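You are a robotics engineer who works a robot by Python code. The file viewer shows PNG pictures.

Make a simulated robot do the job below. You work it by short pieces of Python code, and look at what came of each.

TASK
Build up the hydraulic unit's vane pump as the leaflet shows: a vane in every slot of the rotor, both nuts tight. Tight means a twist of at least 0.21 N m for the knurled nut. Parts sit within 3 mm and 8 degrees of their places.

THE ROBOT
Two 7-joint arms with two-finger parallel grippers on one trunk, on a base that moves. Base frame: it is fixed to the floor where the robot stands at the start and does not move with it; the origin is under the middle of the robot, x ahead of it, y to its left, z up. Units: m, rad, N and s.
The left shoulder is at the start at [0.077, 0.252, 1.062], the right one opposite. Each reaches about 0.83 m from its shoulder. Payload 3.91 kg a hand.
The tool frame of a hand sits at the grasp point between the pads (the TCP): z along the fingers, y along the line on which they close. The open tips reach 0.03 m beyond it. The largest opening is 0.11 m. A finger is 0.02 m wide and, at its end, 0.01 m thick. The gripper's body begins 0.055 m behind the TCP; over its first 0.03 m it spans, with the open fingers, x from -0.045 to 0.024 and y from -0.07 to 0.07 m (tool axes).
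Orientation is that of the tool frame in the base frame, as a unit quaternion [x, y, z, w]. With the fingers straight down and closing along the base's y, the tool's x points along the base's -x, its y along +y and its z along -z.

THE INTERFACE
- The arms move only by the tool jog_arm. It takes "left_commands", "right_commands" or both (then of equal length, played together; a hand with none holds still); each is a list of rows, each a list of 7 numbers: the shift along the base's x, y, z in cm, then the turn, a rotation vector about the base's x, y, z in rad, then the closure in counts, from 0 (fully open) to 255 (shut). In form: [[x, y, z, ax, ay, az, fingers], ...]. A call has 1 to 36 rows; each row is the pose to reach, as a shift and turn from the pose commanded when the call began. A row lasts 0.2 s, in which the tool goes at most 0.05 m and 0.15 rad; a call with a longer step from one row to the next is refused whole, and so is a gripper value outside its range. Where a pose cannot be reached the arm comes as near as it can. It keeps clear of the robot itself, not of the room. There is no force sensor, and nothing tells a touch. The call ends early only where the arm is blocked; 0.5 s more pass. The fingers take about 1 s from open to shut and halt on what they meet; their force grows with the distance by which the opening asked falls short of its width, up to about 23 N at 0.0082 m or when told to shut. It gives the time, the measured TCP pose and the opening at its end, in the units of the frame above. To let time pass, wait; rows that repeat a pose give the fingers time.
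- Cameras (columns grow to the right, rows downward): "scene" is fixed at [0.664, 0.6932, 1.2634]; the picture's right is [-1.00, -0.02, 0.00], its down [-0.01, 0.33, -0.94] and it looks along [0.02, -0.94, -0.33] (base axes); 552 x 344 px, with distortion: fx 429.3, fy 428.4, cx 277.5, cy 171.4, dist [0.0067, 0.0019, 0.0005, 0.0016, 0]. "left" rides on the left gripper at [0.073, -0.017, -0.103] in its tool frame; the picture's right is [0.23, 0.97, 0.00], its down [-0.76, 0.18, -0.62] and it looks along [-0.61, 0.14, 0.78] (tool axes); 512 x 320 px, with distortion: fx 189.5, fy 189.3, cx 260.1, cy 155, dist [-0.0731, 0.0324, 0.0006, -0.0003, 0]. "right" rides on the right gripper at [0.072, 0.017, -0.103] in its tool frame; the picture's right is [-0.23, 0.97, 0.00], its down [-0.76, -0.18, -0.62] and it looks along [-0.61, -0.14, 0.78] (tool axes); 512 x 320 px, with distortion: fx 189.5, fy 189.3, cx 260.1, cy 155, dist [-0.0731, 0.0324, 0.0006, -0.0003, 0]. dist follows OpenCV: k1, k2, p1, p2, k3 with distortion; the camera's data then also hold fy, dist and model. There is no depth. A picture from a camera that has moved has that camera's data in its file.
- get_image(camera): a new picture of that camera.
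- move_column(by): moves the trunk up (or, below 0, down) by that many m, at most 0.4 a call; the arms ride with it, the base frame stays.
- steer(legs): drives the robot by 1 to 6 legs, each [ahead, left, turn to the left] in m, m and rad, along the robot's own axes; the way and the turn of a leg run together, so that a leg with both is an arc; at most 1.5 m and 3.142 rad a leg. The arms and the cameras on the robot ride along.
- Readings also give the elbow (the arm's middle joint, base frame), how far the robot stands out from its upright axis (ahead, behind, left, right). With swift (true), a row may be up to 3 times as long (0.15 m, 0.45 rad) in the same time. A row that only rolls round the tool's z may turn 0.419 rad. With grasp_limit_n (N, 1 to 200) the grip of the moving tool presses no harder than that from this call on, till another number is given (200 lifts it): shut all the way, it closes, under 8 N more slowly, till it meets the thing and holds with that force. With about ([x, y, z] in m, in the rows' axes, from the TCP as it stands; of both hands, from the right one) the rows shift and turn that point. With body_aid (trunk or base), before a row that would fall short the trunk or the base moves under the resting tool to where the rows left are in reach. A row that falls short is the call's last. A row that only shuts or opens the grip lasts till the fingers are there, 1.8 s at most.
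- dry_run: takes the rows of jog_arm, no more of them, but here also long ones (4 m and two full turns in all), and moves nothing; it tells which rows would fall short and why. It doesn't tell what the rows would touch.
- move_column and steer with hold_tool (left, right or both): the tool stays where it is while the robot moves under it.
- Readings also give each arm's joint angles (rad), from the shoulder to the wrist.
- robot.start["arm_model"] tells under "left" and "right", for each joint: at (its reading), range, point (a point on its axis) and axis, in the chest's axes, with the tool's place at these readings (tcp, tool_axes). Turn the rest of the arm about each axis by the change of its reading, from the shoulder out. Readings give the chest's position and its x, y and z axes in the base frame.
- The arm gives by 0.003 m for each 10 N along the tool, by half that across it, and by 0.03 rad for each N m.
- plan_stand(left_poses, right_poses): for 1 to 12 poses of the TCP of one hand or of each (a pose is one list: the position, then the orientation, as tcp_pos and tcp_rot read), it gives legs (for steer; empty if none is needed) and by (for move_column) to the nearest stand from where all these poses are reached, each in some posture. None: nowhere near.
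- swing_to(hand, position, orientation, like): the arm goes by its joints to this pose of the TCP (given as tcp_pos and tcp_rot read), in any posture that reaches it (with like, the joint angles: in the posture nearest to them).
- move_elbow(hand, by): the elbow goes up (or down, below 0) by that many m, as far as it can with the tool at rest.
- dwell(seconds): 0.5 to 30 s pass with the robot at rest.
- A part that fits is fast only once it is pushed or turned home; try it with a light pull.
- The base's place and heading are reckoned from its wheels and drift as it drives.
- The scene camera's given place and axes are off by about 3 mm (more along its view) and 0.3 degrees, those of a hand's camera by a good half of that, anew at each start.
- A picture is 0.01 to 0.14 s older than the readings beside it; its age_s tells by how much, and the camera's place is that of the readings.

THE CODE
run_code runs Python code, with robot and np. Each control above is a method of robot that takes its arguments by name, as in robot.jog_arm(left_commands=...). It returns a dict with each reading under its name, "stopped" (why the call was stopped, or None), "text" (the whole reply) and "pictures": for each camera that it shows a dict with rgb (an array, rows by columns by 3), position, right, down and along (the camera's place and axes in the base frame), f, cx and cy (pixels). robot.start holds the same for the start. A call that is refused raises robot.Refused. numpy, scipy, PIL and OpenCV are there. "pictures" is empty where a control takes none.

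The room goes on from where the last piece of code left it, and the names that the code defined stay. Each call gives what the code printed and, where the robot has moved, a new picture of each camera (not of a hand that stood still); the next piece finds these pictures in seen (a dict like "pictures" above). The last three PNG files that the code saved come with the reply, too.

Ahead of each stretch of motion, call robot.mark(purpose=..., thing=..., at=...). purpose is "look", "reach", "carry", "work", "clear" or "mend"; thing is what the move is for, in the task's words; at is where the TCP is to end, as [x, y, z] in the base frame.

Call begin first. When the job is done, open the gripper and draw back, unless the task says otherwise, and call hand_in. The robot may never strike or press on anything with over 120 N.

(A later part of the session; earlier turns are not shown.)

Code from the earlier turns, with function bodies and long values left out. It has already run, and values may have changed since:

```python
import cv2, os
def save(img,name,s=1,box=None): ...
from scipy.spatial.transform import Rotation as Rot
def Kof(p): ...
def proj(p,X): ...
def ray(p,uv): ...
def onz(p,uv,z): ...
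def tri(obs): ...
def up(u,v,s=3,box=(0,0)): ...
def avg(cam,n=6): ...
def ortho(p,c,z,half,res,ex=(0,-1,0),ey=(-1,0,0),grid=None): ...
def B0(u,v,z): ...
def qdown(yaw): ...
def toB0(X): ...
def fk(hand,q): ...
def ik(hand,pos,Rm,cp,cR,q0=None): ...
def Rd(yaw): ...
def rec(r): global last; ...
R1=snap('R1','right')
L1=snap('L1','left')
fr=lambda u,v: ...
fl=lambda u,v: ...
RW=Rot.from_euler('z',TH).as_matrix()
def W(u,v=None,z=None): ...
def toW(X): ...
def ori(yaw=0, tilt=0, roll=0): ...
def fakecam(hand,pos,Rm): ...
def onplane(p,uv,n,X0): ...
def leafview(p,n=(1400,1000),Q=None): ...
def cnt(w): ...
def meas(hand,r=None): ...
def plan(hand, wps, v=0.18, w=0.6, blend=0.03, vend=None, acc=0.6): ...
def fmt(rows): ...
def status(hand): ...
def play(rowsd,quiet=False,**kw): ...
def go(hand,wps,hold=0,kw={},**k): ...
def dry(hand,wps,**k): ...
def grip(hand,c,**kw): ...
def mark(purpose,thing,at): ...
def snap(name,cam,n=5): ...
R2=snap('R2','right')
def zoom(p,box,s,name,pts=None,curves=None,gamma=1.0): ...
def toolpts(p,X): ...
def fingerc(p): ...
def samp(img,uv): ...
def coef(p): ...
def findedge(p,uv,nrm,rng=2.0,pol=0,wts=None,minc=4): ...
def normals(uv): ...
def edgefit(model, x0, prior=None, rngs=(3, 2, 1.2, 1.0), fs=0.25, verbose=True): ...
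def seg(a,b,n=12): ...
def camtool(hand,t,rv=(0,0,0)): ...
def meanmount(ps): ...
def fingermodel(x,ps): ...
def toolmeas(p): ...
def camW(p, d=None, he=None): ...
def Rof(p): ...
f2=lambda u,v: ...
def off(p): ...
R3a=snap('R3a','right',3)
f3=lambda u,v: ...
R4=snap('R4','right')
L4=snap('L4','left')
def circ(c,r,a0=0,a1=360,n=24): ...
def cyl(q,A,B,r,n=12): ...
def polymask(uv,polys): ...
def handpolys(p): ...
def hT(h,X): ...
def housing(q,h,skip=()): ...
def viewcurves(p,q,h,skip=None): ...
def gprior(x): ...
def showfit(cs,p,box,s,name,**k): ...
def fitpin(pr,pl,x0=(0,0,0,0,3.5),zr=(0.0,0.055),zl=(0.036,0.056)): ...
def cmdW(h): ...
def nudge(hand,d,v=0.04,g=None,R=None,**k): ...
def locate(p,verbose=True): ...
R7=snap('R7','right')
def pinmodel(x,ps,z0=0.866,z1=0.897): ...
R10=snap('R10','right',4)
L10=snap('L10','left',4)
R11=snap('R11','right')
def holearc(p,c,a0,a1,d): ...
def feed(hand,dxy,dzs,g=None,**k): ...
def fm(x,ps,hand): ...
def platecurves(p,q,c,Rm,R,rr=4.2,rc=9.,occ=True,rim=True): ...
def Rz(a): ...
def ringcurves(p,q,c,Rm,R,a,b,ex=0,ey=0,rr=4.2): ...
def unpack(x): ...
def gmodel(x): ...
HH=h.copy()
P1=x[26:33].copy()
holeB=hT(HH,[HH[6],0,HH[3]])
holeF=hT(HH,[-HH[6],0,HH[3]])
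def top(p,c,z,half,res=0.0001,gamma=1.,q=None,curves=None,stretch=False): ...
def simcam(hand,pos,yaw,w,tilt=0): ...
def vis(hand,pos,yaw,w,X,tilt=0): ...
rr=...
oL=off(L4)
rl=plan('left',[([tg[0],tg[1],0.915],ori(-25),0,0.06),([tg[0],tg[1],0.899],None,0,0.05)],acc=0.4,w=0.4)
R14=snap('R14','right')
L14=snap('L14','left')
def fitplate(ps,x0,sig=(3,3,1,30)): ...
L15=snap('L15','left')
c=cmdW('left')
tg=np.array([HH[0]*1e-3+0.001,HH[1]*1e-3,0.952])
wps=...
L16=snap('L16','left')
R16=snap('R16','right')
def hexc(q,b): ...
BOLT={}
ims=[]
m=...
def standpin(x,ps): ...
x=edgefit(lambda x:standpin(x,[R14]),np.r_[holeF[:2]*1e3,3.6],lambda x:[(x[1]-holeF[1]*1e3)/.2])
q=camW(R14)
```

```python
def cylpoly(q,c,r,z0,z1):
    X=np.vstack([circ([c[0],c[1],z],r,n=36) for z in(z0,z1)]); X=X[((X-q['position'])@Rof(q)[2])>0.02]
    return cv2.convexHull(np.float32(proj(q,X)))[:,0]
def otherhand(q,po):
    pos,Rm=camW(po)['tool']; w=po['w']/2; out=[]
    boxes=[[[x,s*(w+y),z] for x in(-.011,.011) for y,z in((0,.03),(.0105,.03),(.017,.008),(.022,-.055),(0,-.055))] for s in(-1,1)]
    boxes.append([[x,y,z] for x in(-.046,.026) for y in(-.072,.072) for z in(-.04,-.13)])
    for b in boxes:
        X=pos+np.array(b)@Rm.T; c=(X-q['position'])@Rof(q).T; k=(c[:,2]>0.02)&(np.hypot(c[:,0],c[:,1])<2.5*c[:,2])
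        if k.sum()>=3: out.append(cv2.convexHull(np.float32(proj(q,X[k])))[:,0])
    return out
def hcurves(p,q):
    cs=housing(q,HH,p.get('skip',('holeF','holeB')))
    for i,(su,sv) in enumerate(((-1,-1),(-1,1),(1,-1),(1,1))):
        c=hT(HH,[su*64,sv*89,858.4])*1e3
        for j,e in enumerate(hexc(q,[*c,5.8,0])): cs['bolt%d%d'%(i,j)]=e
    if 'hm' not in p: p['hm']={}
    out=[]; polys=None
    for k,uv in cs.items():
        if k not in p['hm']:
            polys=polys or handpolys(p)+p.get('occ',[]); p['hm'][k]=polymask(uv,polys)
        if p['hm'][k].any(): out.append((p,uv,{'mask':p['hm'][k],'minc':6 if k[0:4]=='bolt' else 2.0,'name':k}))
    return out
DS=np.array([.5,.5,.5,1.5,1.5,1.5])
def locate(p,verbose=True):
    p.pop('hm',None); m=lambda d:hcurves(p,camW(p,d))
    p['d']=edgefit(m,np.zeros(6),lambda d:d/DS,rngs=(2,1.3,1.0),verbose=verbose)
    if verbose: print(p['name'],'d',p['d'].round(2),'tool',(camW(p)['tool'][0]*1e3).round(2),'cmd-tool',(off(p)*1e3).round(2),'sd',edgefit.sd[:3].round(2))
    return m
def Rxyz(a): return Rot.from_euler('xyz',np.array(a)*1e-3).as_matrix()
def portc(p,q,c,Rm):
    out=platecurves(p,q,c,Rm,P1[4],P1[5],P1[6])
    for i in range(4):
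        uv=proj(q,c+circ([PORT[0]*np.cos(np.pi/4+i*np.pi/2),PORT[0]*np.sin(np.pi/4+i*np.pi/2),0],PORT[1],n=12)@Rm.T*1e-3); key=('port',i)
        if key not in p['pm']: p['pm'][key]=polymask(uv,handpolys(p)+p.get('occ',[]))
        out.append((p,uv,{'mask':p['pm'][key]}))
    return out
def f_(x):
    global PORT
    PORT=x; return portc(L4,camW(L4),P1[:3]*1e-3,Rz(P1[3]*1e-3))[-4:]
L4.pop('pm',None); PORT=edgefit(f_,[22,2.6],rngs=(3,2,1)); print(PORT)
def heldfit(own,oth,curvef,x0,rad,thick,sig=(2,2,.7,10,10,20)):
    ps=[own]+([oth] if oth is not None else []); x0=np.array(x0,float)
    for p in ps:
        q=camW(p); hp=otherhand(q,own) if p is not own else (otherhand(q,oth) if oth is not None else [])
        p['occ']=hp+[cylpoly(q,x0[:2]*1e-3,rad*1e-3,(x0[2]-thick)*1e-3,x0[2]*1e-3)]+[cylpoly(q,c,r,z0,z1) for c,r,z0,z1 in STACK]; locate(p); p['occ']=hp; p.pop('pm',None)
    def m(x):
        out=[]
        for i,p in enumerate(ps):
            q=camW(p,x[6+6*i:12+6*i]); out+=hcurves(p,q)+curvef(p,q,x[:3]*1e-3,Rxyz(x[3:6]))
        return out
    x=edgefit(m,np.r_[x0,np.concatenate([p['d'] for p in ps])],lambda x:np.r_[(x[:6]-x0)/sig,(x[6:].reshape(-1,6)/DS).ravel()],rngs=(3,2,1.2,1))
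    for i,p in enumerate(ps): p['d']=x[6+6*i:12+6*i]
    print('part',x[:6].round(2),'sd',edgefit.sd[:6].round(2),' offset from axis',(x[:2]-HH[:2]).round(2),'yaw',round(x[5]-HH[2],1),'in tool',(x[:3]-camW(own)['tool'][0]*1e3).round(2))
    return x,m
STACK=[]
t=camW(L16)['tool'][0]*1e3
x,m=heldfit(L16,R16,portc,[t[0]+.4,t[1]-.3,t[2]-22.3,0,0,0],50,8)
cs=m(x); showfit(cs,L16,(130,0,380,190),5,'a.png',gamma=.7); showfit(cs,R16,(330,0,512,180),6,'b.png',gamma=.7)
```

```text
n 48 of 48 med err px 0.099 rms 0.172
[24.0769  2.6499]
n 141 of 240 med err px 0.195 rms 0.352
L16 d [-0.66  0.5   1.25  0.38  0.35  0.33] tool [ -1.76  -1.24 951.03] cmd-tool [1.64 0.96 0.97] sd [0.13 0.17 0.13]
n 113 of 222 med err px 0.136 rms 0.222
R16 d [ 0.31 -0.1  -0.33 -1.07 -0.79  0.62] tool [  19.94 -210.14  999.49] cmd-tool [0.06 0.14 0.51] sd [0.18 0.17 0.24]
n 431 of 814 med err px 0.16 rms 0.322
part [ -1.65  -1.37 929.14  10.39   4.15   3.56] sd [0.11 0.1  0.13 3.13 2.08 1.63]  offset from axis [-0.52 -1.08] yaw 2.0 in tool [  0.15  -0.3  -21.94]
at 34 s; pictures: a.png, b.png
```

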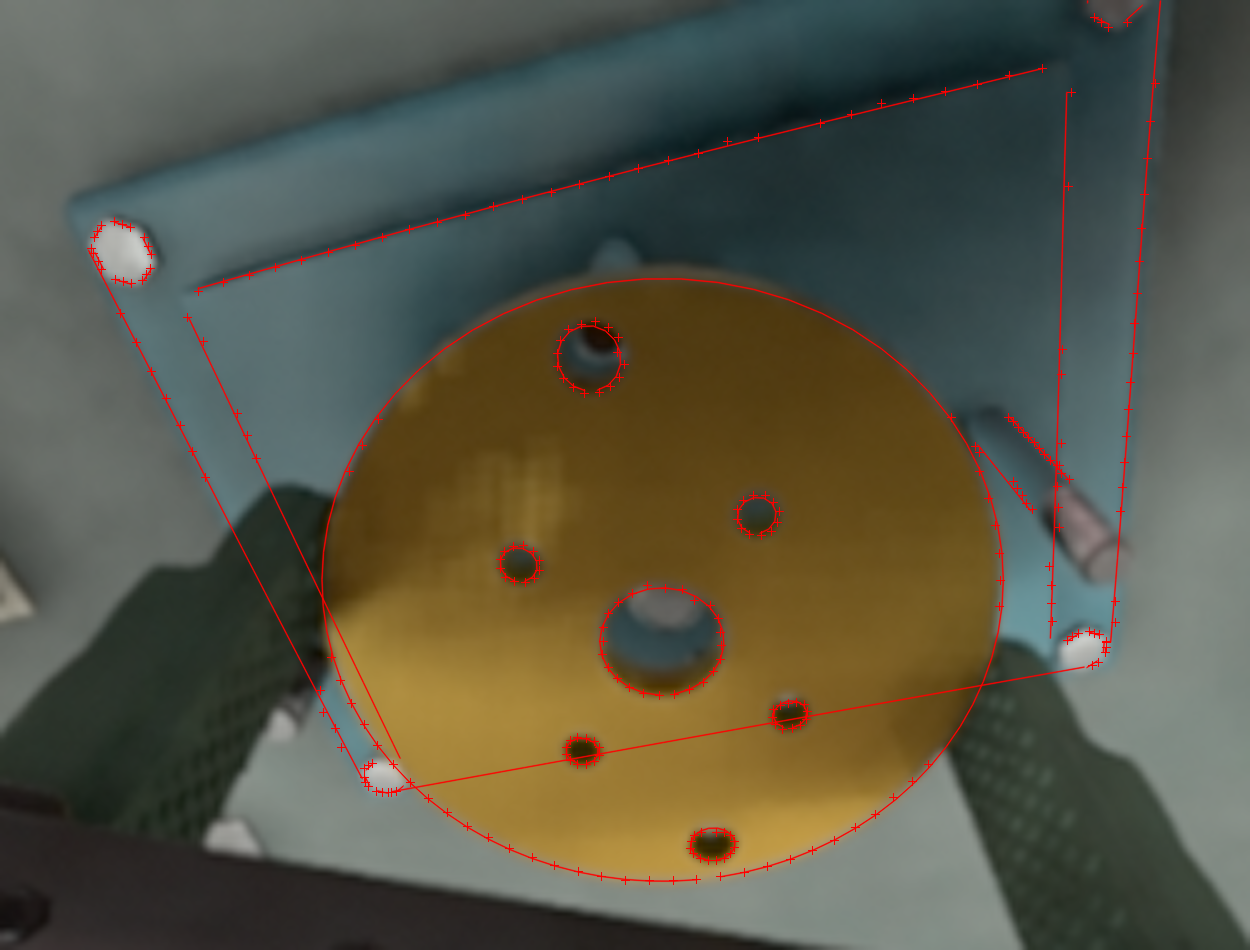

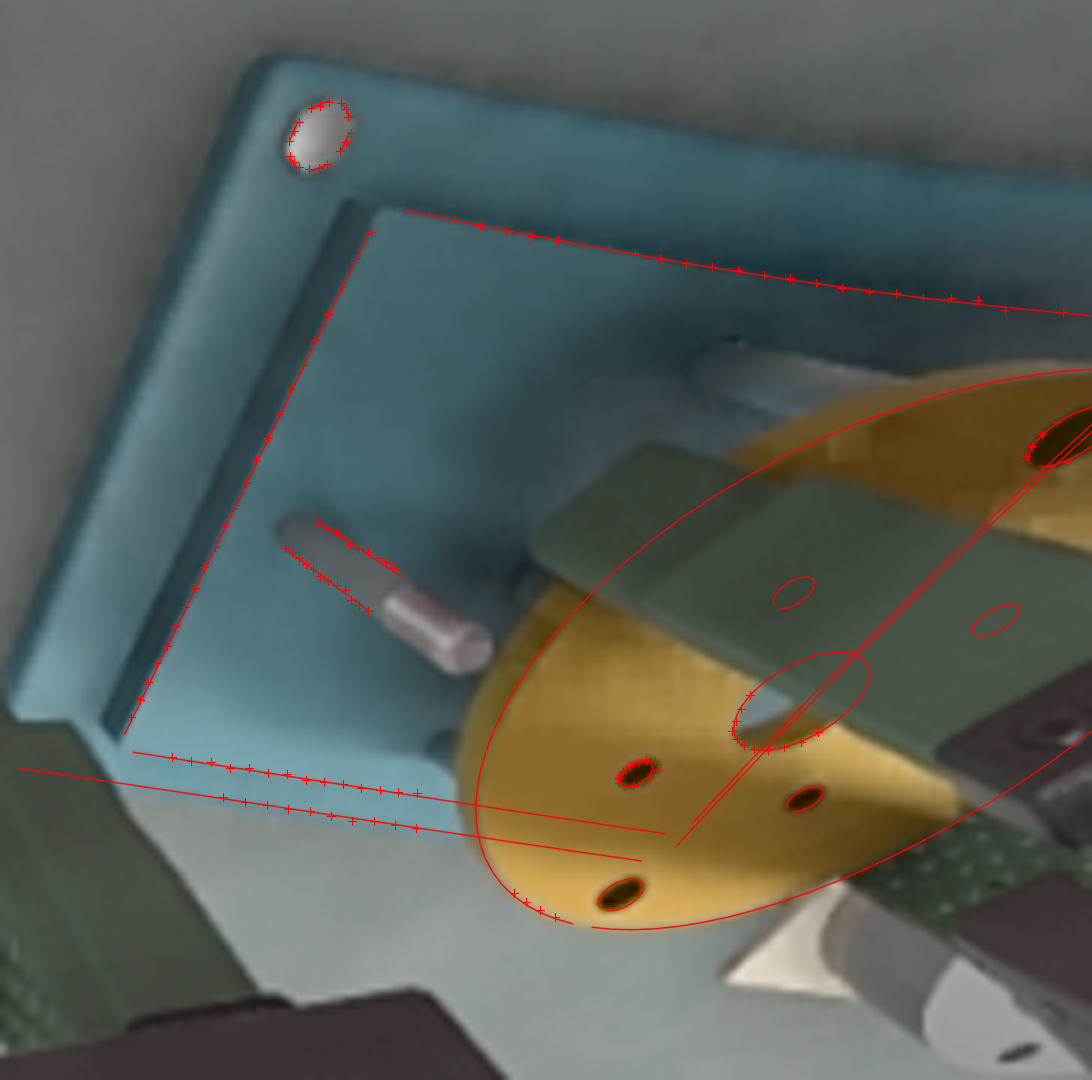

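```python
feed('left',[0.5,1.0],[-2.5,-5])
L17=snap('L17','left',4);R17=snap('R17','right',4)
x,m=heldfit(L17,R17,portc,x[:6]+[.5,1,-5,-10,-4,0],50,8)
q=camW(L17); zoom(L17,(225,50,295,145),10,'a.png',gamma=.6,curves=[proj(q,circ([*holeF[:2],.9144],.003,0,359)),proj(q,circ([*(HH[:2]*1e-3),.9144],.0055,0,359))])
```

```text
left t 35.2 tcpW [-0.0011  0.0001  0.9465] meas-cmd mm [-1.5 -0.6 -0.5] rot mrad [ 2.   0.1 -1.6] w 0.0998 q [2.251, 0.293, -1.51, 1.754, 1.707, -1.644, 1.016] 
n 149 of 246 med err px 0.176 rms 0.35
L17 d [-0.28 -0.27 -0.59  0.03  0.69  0.38] tool [ -1.29   0.27 945.86] cmd-tool [1.67 0.44 1.14] sd [0.1  0.13 0.12]
n 111 of 222 med err px 0.138 rms 0.254
R17 d [-0.1  -0.54 -0.73 -1.97  0.26  0.82] tool [  19.93 -210.15  999.1 ] cmd-tool [0.07 0.15 0.9 ] sd [0.18 0.17 0.25]
n 432 of 820 med err px 0.17 rms 0.319
part [ -1.15   0.2  924.17   7.19   5.39   2.4 ] sd [0.1  0.1  0.14 3.58 2.35 2.03]  offset from axis [-0.03  0.48] yaw 0.8 in tool [  0.17  -0.23 -21.84]
at 35 s; pictures: scene, left, a.png
```

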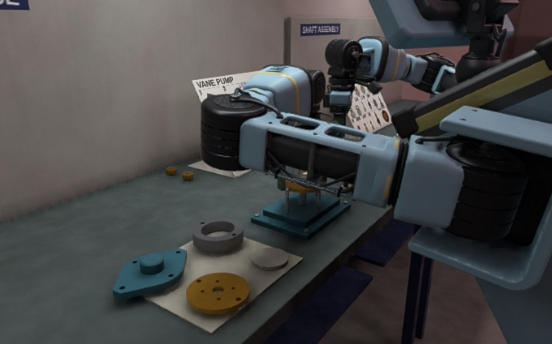

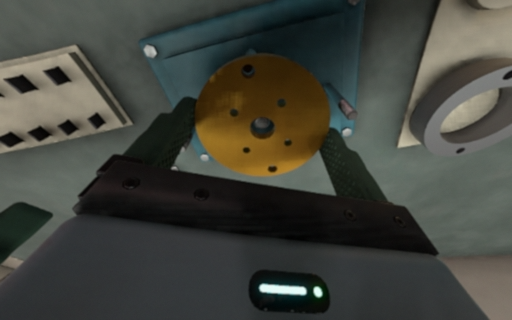

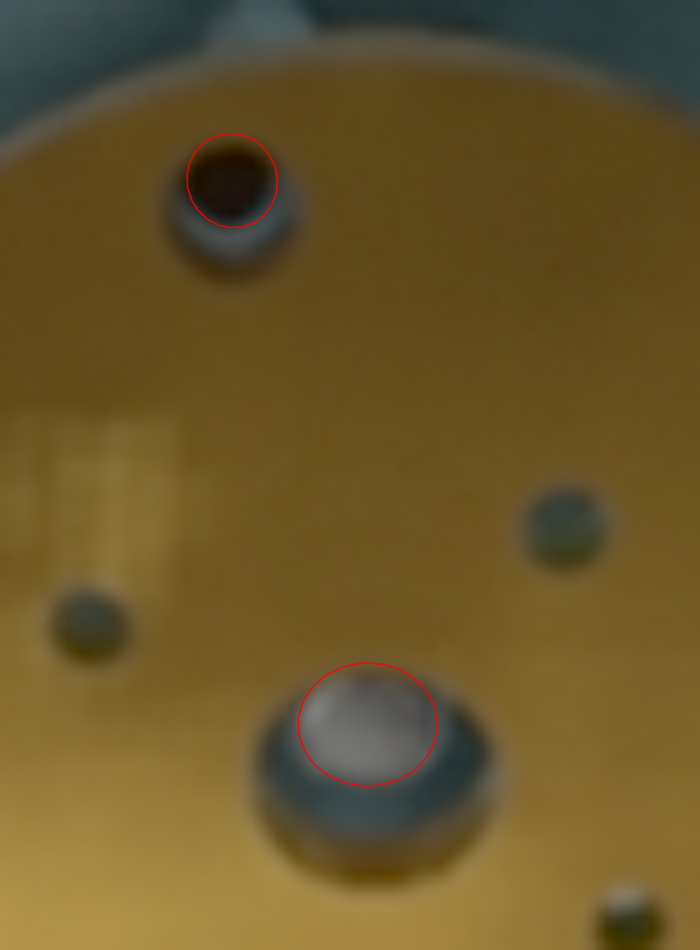

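```python
mark('carry','first port plate',cmdW('left')+[0,0,-0.048])
feed('left',[0,-0.4],[-1,-2.5,-4.5,-8,-12])
L18=snap('L18','left',3);R18=snap('R18','right',3)
x,m=heldfit(L18,R18,portc,x[:6]+[0,-.4,-12,-7,-5,0],50,8)
zoom(L18,(190,45,335,185),7,'a.png',gamma=.6)
```

```text
left t 36.7 tcpW [0.     0.0005 0.9347] meas-cmd mm [-0.4  0.2 -0.3] rot mrad [ 2.   0.1 -1.6] w 0.0998 q [2.231, 0.295, -1.522, 1.763, 1.684, -1.63, 1.019] 
n 146 of 273 med err px 0.166 rms 0.338
L18 d [-1.34  0.49 -0.6  -0.22  0.66  0.67] tool [ -1.17   0.56 934.06] cmd-tool [ 1.55 -0.24  0.94] sd [0.08 0.1  0.1 ]
n 111 of 222 med err px 0.111 rms 0.195
R18 d [ 0.22 -0.51 -0.46 -1.63  0.35  1.24] tool [  20.22 -209.9   999.73] cmd-tool [-0.22 -0.1   0.27] sd [0.14 0.14 0.2 ]
n 409 of 847 med err px 0.17 rms 0.288
part [ -0.91   0.56 912.08   0.18   4.85  -3.16] sd [0.09 0.09 0.13 3.38 2.5  2.25]  offset from axis [0.22 0.84] yaw -4.7 in tool [  0.25  -0.14 -22.08]
at 37 s; pictures: scene, left, a.png
```

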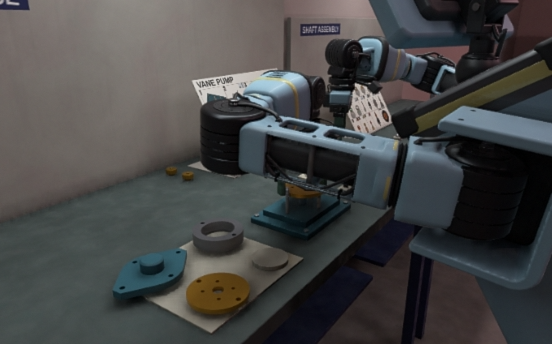

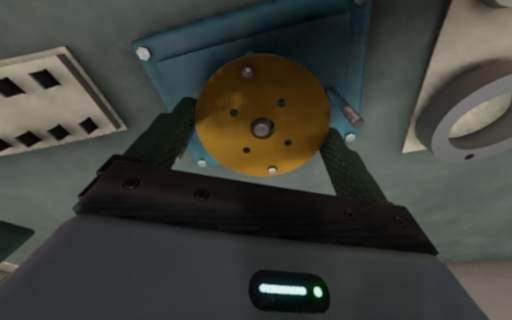

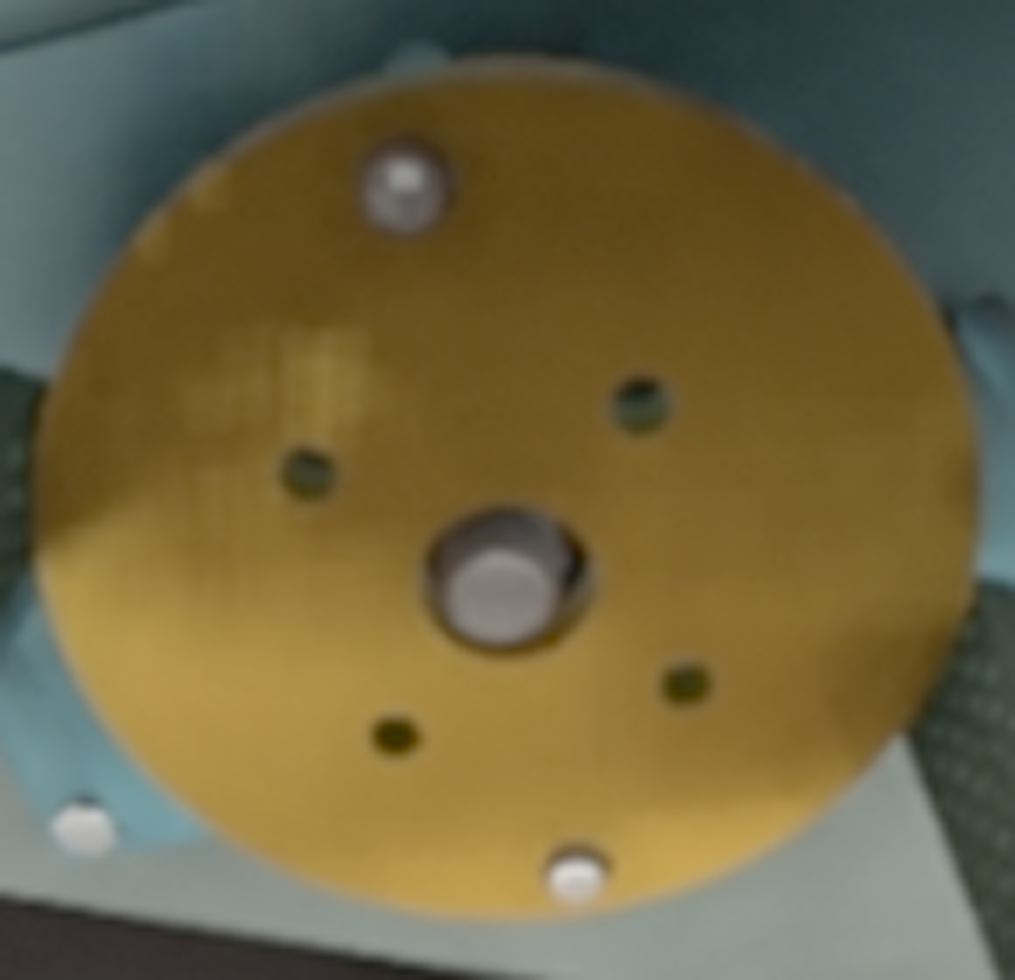

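```python
feed('left',[-0.2,-0.8],[-1,-3,-6,-11,-18,-25,-31,-35,-37.5])
L19=snap('L19','left',3);R19=snap('R19','right',3)
x,m=heldfit(L19,R19,portc,[HH[0],HH[1],876.6,0,0,0],50,8)
zoom(R19,(330,20,512,180),6,'a.png',gamma=.6)
```

```text
left t 38.6 tcpW [-0.0006 -0.0015  0.9006] meas-cmd mm [-0.7 -1.   3.1] rot mrad [ 0.   0.  -1.6] w 0.0998 q [2.173, 0.293, -1.557, 1.772, 1.62, -1.588, 1.025] 
n 127 of 267 med err px 0.168 rms 0.372
L19 d [-1.03  1.11 -0.89 -3.36  1.54  0.76] tool [ -1.02  -0.66 899.27] cmd-tool [ 1.2   0.18 -1.77] sd [0.05 0.06 0.11]
n 89 of 195 med err px 0.119 rms 0.201
R19 d [-0.09 -0.28 -0.34 -1.39  0.64  1.68] tool [  19.76 -210.06 1000.  ] cmd-tool [0.24 0.06 0.  ] sd [0.17 0.16 0.22]
n 338 of 814 med err px 0.143 rms 0.293
part [ -1.    -0.92 877.29  -3.17   2.26  -1.06] sd [0.07 0.06 0.13 2.73 2.35 1.86]  offset from axis [ 0.12 -0.64] yaw -2.6 in tool [  0.02  -0.26 -22.04]
at 39 s; pictures: scene, left, a.png
```

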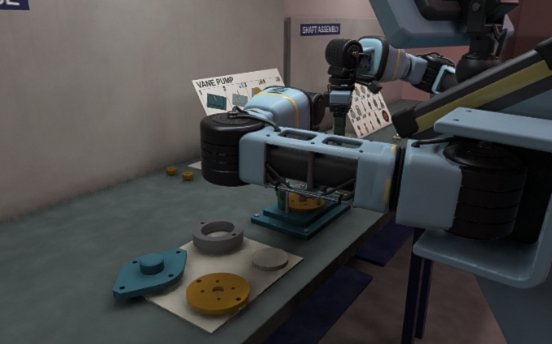

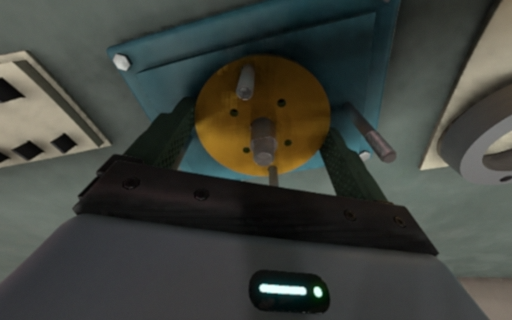

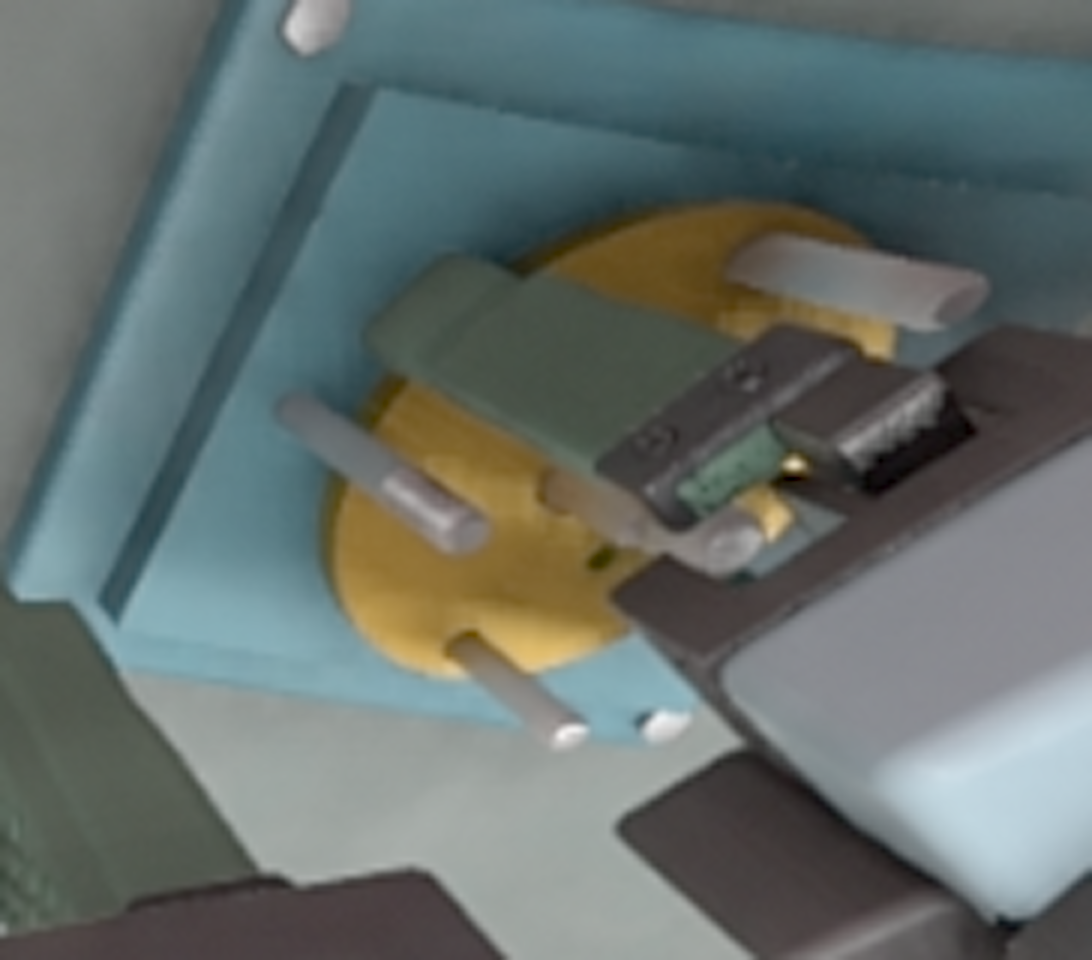

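```python
ROT=dict(R=30.,ri=16.,sw=1.4,bf=6.6,br=9.0)
def rotorc(p,q,c,Rm,g=None,bore=True):
    g=g or ROT; f=lambda X:proj(q,c+X@Rm.T*1e-3); cs=[]
    for k in range(10):
        Rk=Rz(np.radians(90+36*k))
        for s in(-1,1): cs.append((('s',k,s),seg([g['ri']+1.5,s*g['sw'],0],[g['R']-1.5,s*g['sw'],0],7)@Rk.T,s))
        cs.append((('r',k),circ([0,0,0],g['R'],90+36*k+6,90+36*k+30,6),0))
        cs.append((('e',k),seg([g['ri'],-.3,0],[g['ri'],.3,0],2)@Rk.T,0))
    if bore:
        for s in(-1,1):
            cs.append((('f',s),seg([s*g['bf'],-4,0],[s*g['bf'],4,0],6),0)); cs.append((('b',s),circ([0,0,0],g['br'],s*90-35,s*90+35,8),0))
    if 'pm' not in p: p['pm']={}
    out=[]; polys=None
    for key,X,s in cs:
        uv=f(X)
        if key not in p['pm']:
            polys=polys or handpolys(p)+p.get('occ',[]); p['pm'][key]=polymask(uv,polys)
        if p['pm'][key].any(): out.append((p,uv,{'mask':p['pm'][key],'pol':s,'minc':5}))
    return out
ps=[R1,R2,R3a,R10,R14]
for p in ps: p.pop('pm',None); p['occ']=[]
def m(x): return sum([rotorc(p,camW(p),x[:3]*1e-3,Rz(x[3]*1e-3),dict(zip(ROT,x[4:]))) for p in ps],[])
x=edgefit(m,[175,-259,864,87,*ROT.values()],rngs=(1.5,1.2,1,1)); print(x,edgefit.sd); RO=x.copy()
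cs=m(x); save(np.hstack([showfit(cs,R14,(200,145,245,190),14,None),showfit(cs,R3a,(180,155,225,200),14,None)]),'a.png')
X=np.array([[-.03,0,.94],[.03,0,.94],[0,0,.94],[0,0,.9],[0,.064,.93],[-.056,.077,.868],[.056,.077,.868],[-.064,.089,.858]])
for pos,yaw in [((0.061,0.215,1.0),-25),((0.03,0.215,1.0),-25),((0.02,0.215,1.0),-22),((0.0,0.215,1.0),-15)]:
    uv,ok=vis('left',pos,yaw,0.11,X); print(pos,yaw,ok*1,uv.round().astype(int).tolist())
```

```text
n 502 of 571 med err px 0.122 rms 0.208
[ 177.046  -259.8267  861.7363   86.5205   30.1203   15.6121    1.8621    6.6971    8.9592] [0.1713 0.0717 0.1758 1.6102 0.0639 0.1066 0.0356 0.1317 0.1069]
(0.061, 0.215, 1.0) -25 [0 1 0 1 1 0 0 0] [[-58, 46], [41, 122], [4, 91], [50, 79], [81, 74], [93, -9], [157, 101], [105, -23]]
(0.03, 0.215, 1.0) -25 [1 1 1 1 1 1 0 1] [[5, 92], [69, 147], [42, 123], [75, 106], [105, 106], [117, 30], [169, 122], [127, 18]]
(0.02, 0.215, 1.0) -22 [1 1 1 1 1 1 0 1] [[7, 90], [68, 146], [42, 122], [75, 105], [108, 108], [122, 33], [168, 124], [133, 21]]
(0.0, 0.215, 1.0) -15 [0 1 1 1 1 1 0 1] [[4, 82], [61, 141], [38, 116], [72, 100], [110, 109], [131, 35], [166, 126], [143, 25]]
at 39 s; pictures: a.png
```

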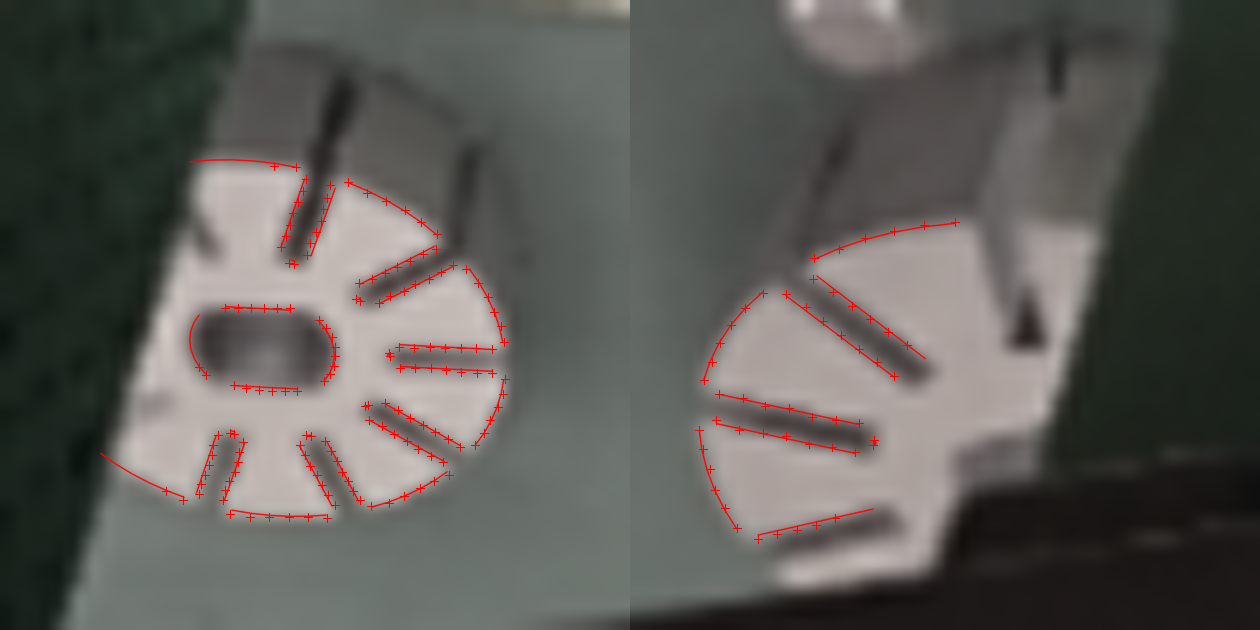

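```python
mark('clear','first port plate',[0.025,0.215,1.0])
play({'left':np.array([np.r_[RW@[0,0.0005,0.0015],0,0,0,255],np.r_[RW@[0,0.0005,0.002],0,0,0,0]])})
c=cmdW('left')
rl=plan('left',[([c[0],c[1],0.975],None,0,0.12),([0.025,0.215,1.0],ori(-25),0)],acc=0.4)
tg=np.array([RO[0]*1e-3,RO[1]*1e-3,0.875])
rr=plan('right',[([tg[0]-0.015,tg[1]+0.004,0.945],ori(6),None),([tg[0],tg[1],0.902],ori(5),None,0.08)],acc=0.4,v=0.14)
print(robot.dry_run(right_commands=fmt(rr))['text'])
mark('reach','rotor',tg)
play({'right':rr,'left':rl})
R20=snap('R20','right');L20=snap('L20','left')
def fitrotor(p,x0,free=False):
    p.pop('pm',None); p['occ']=[]
    m=lambda x:rotorc(p,camW(p),x[:3]*1e-3,Rz(x[3]*1e-3),dict(zip(ROT,[30.05,*x[4:]])))
    x=edgefit(m,np.r_[x0[:4],list(ROT.values())[1:]],lambda x:[(x[2]-x0[2])/1.],rngs=(2,1.5,1,1)); print(x,edgefit.sd,'in tool',x[:3]-camW(p)['tool'][0]*1e3); return x,m
x,m=fitrotor(R20,RO)
save(np.hstack([showfit(m(x),R20,(220,70,300,160),9,None),zoom(R20,(220,70,300,160),9,None)]),'a.png'); zoom(L20,(0,0,200,180),6,'b.png')
```

```text
left t 39.3 tcpW [-0.0006 -0.0011  0.9006] meas-cmd mm [-0.8 -1.1  1.1] rot mrad [ 0.   0.  -1.6] w 0.1099 q [2.173, 0.295, -1.557, 1.773, 1.618, -1.588, 1.025] 
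every row is in reach
right t 42.0 tcpW [ 0.1761 -0.2601  0.9017] meas-cmd mm [-0.9 -0.3 -0.3] rot mrad [-0.7  1.9  3.5] w 0.0781 q [2.162, 0.569, -1.546, 1.218, -1.559, 1.62, -2.571] 
left t 42.0 tcpW [0.0238 0.2148 0.9986] meas-cmd mm [-1.2 -0.2 -1.4] rot mrad [-4.  -0.3 -3.2] w 0.11 q [2.318, 0.838, -1.438, 1.868, 1.777, -1.789, 0.614] 
n 227 of 248 med err px 0.095 rms 0.166
[ 177.2475 -258.5644  862.2933   91.8511   15.5988    1.7208    6.8006    9.2636] [0.0545 0.0169 0.1026 0.6537 0.0376 0.0149 0.0597 0.0406] in tool [  0.3808   0.9364 -39.7081]
at 42 s; pictures: scene, right, left, a.png, b.png
```

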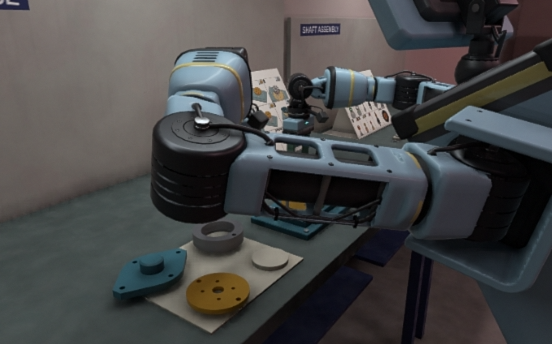

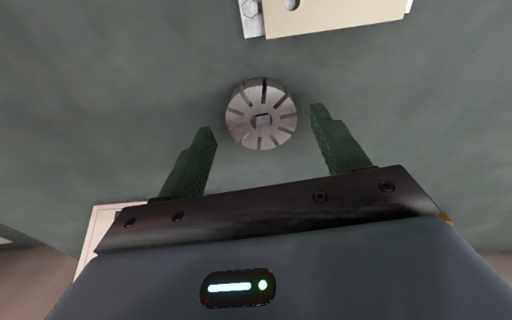

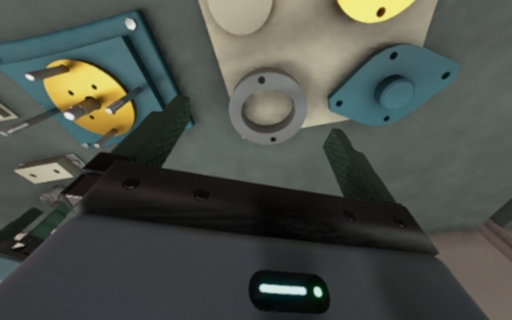

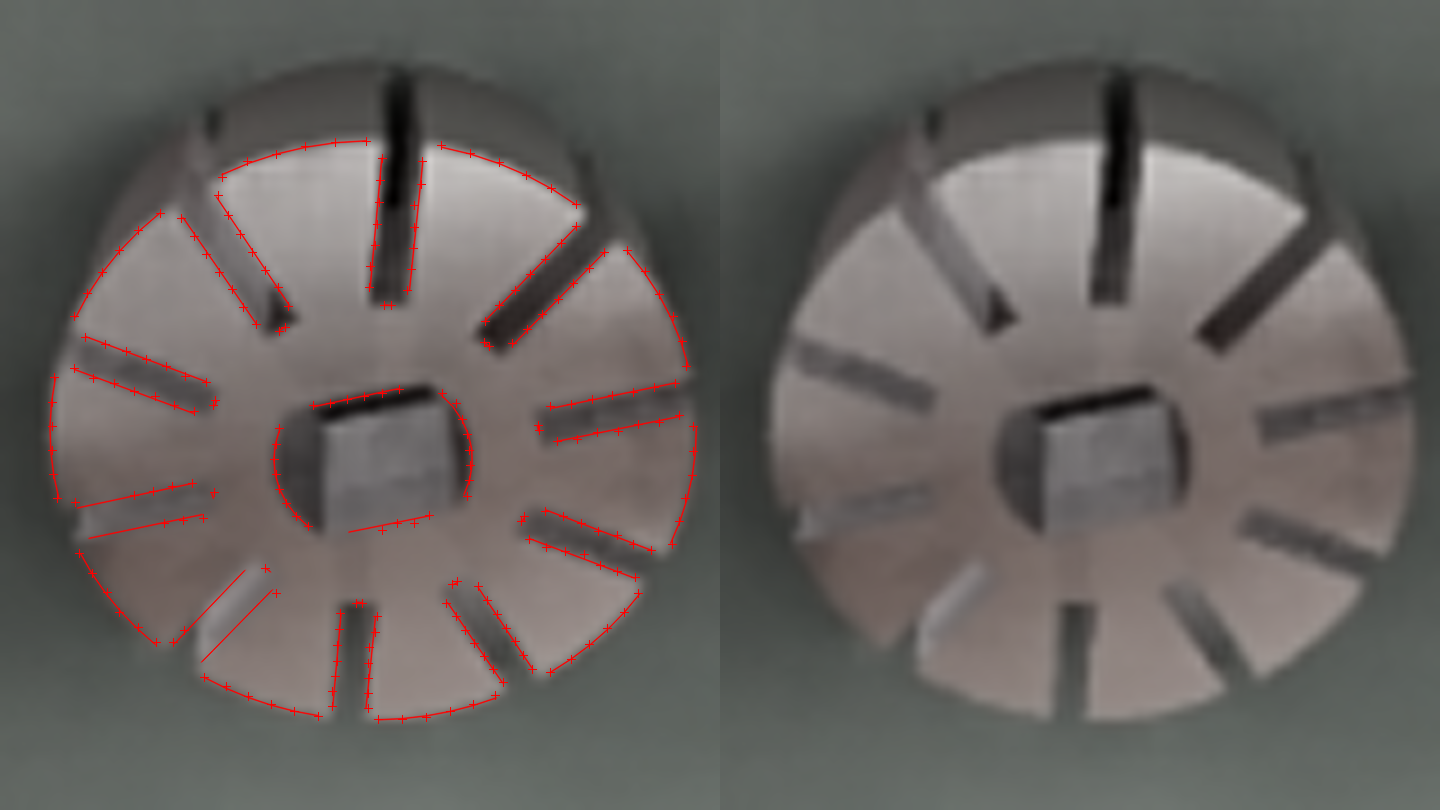

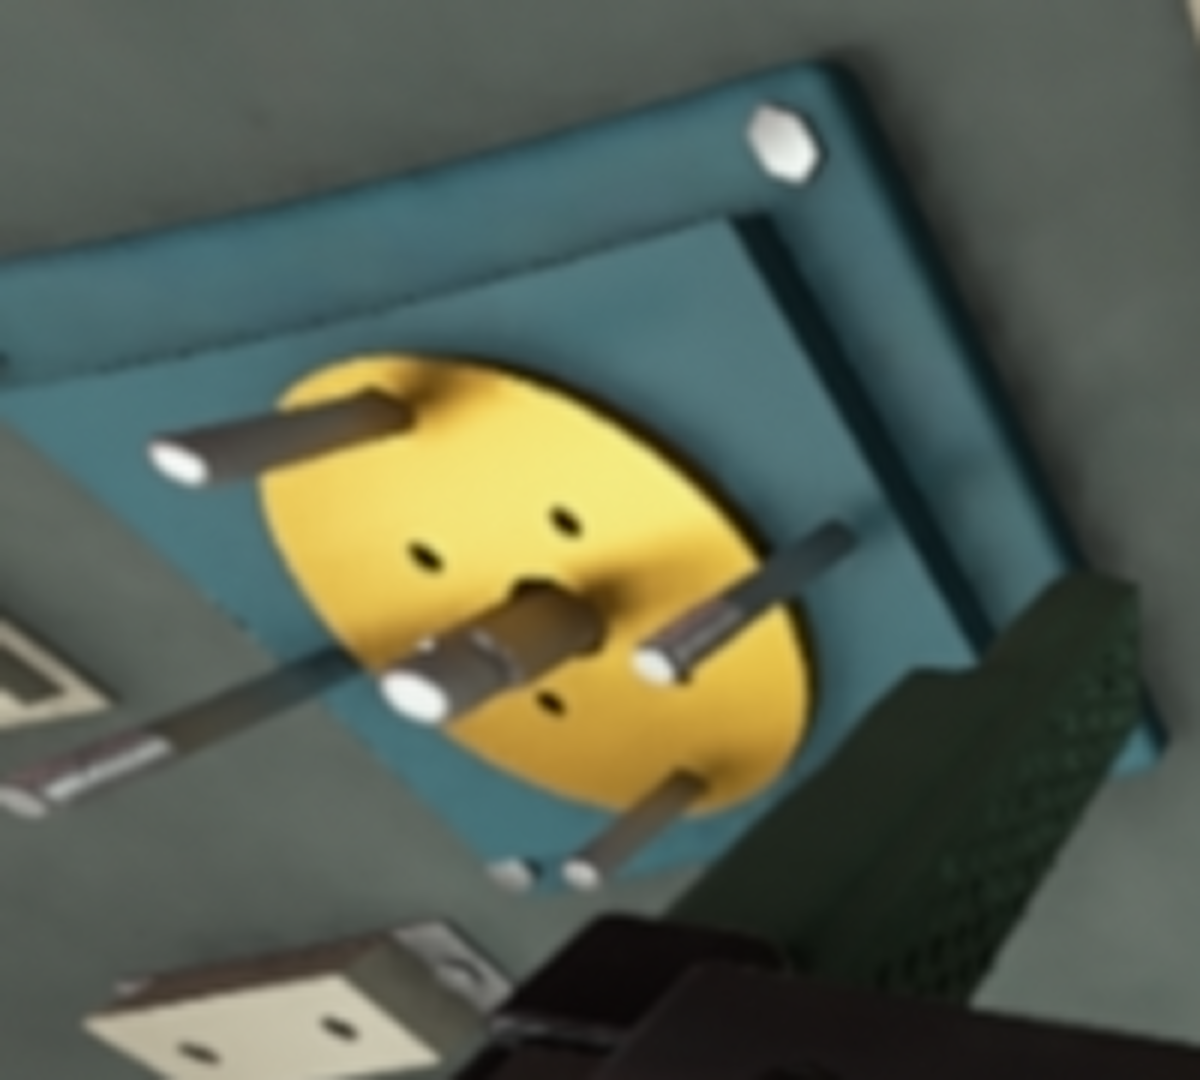

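```python
ROT.update(R=30.05,ri=15.6,sw=1.7,bf=6.8,br=9.25)
nudge('right',[0.4,0.7,-28.5],v=0.07,g=cnt(0.072))
grip('right',255)
R21=snap('R21','right',4); x,m=fitrotor(R21,x)
rel=x[:3]-camW(R21)['tool'][0]*1e3
c=cmdW('right'); tg=np.array([(HH[0]-rel[0]+0.2)*1e-3,(HH[1]-rel[1])*1e-3,0.956])
mark('carry','rotor',[tg[0],tg[1],0.911])
wps=[([c[0],c[1],0.895],None,None,0.06),([c[0]-0.02,c[1]+0.03,0.955],ori(4),None,0.14),([0.07,-0.11,0.98],ori(2),None),([tg[0],tg[1],0.98],ori(-0.15),None,0.16),(tg,None,None,0.05)]
go('right',wps,acc=0.4,hold=1)
R22=snap('R22','right');L22=snap('L22','left')
STACK=[(HH[:2]*1e-3,.0505,.868,.877),(holeF,.004,.876,.915),(holeB,.004,.876,.915)]
t=camW(R22)['tool'][0]*1e3
x,m=heldfit(R22,L22,rotorc,[*(t+rel),0,0,0],30,24)
cs=m(x); showfit(cs,R22,(130,0,390,190),5,'a.png',gamma=.7); showfit(cs,L22,(0,0,200,180),6,'b.png',gamma=.7)
```

```text
right t 43.2 tcpW [ 0.1771 -0.2585  0.8722] meas-cmd mm [-0.3  0.6 -1.3] rot mrad [-0.7  1.9  3.5] w 0.0727 q [2.117, 0.567, -1.559, 1.222, -1.583, 1.573, -2.569] 
right t 44.6 tcpW [ 0.1772 -0.2588  0.8721] meas-cmd mm [-0.3  0.4 -1.4] rot mrad [-0.7  1.9  3.5] w 0.0598 q [2.117, 0.569, -1.559, 1.222, -1.583, 1.573, -2.569] 
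n 202 of 236 med err px 0.093 rms 0.155
[ 177.7013 -259.0171  861.8071   90.6094   15.6111    1.7412    6.8062    9.3324] [0.0527 0.015  0.0793 0.5822 0.0324 0.013  0.0547 0.036 ] in tool [  0.3895   0.1304 -10.3563]
right t 48.3 tcpW [-0.0025 -0.0019  0.9568] meas-cmd mm [-1.1 -1.5  0.8] rot mrad [1.3 2.5 4. ] w 0.0598 q [2.293, 0.188, -1.508, 1.669, -1.403, 1.648, -1.644] 
n 179 of 252 med err px 0.118 rms 0.217
R22 d [ 0.56  0.52  0.39 -1.57 -0.77 -0.27] tool [ -2.02  -0.58 956.78] cmd-tool [ 0.71  0.17 -0.78] sd [0.07 0.07 0.08]
n 87 of 234 med err px 0.154 rms 0.278
L22 d [-0.03 -0.3   0.85 -0.57 -1.16 -1.66] tool [ 24.3  214.53 999.81] cmd-tool [0.7  0.47 0.19] sd [0.21 0.2  0.35]
n 505 of 822 med err px 0.119 rms 0.221
part [ -1.9   -0.5  946.78   1.53   2.81   2.53] sd [0.07 0.07 0.1  2.29 1.66 1.03]  offset from axis [-0.77 -0.21] yaw 0.9 in tool [  0.2    0.12 -10.01]
at 48 s; pictures: scene, right, a.png, b.png
```

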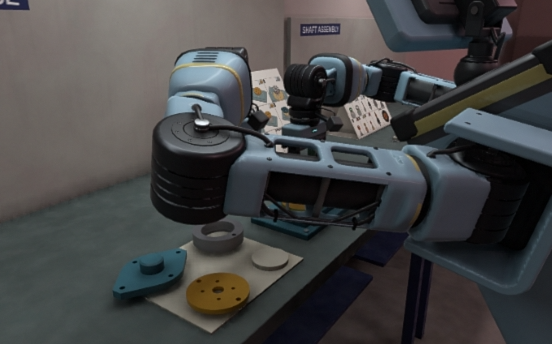

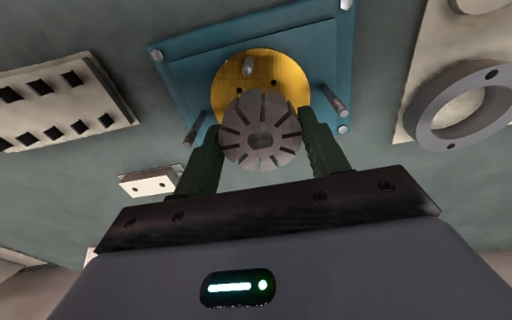

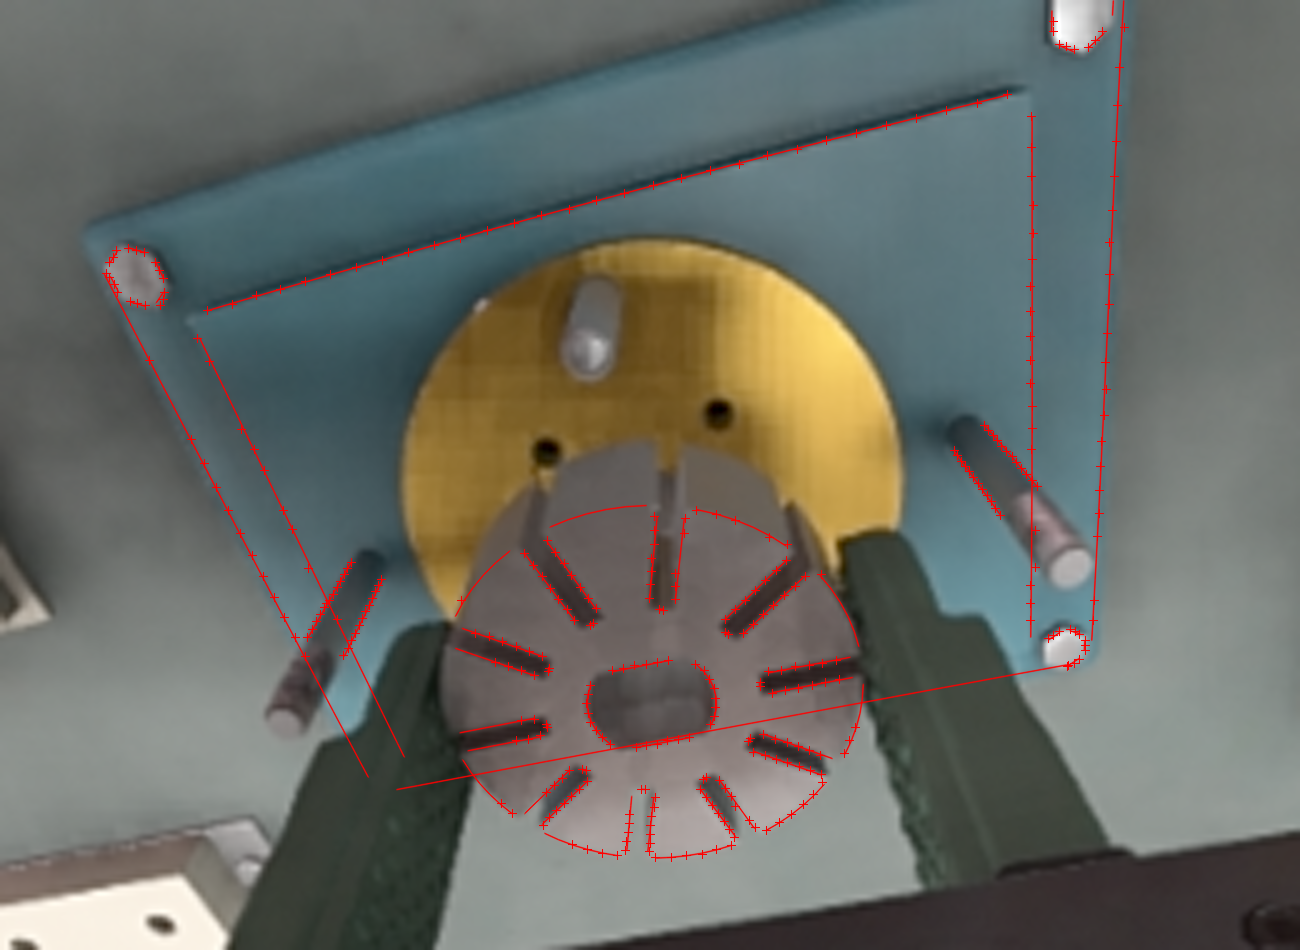

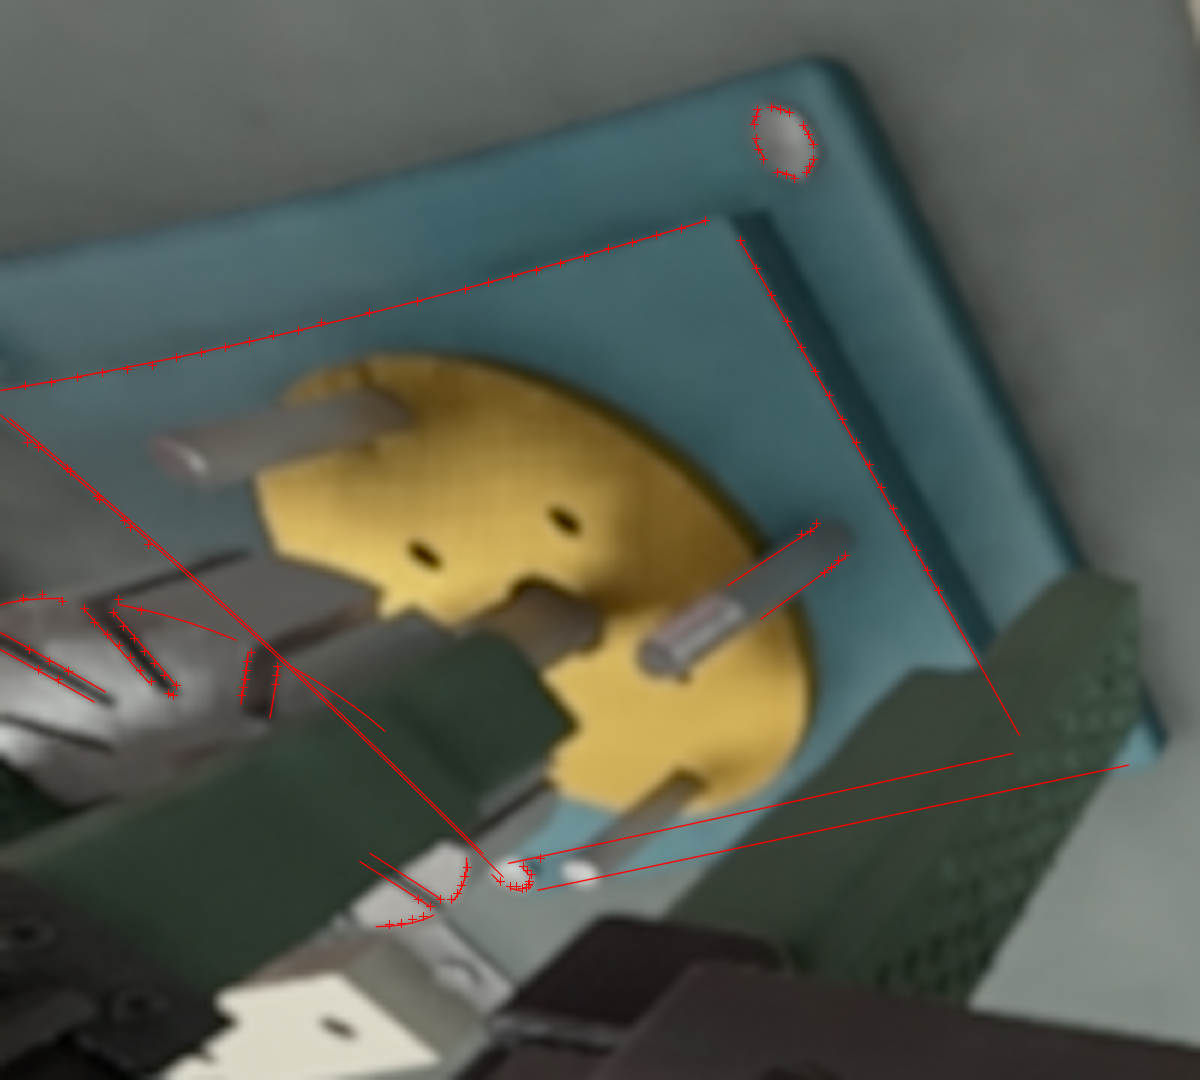

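```python
feed('right',[0.7,0.15],[-3.5,-7])
R23=snap('R23','right',4);L23=snap('L23','left',3)
x,m=heldfit(R23,L23,rotorc,x[:6]+[.7,.15,-7,0,0,0],30,24)
```

```text
right t 49.0 tcpW [-0.0002  0.0001  0.9482] meas-cmd mm [ 0.4  0.4 -0.8] rot mrad [1.3 2.5 4. ] w 0.0598 q [2.283, 0.188, -1.517, 1.667, -1.415, 1.639, -1.646] 
n 174 of 252 med err px 0.1 rms 0.198
R23 d [-0.32 -0.6   0.69 -0.87  0.02 -0.21] tool [ -0.41  -0.48 949.39] cmd-tool [-0.2   0.22 -0.39] sd [0.05 0.05 0.06]
n 83 of 201 med err px 0.192 rms 0.344
L23 d [-0.2  -0.3   0.77  0.29 -0.65 -2.47] tool [ 24.2  214.63 999.74] cmd-tool [0.8  0.37 0.26] sd [0.27 0.28 0.47]
n 497 of 789 med err px 0.106 rms 0.224
part [ -0.24  -0.38 939.41   2.57   3.71   2.77] sd [0.06 0.06 0.08 1.58 1.48 0.77]  offset from axis [ 0.88 -0.1 ] yaw 1.2 in tool [  0.2    0.13 -10.01]
at 49 s; pictures: scene, right
```

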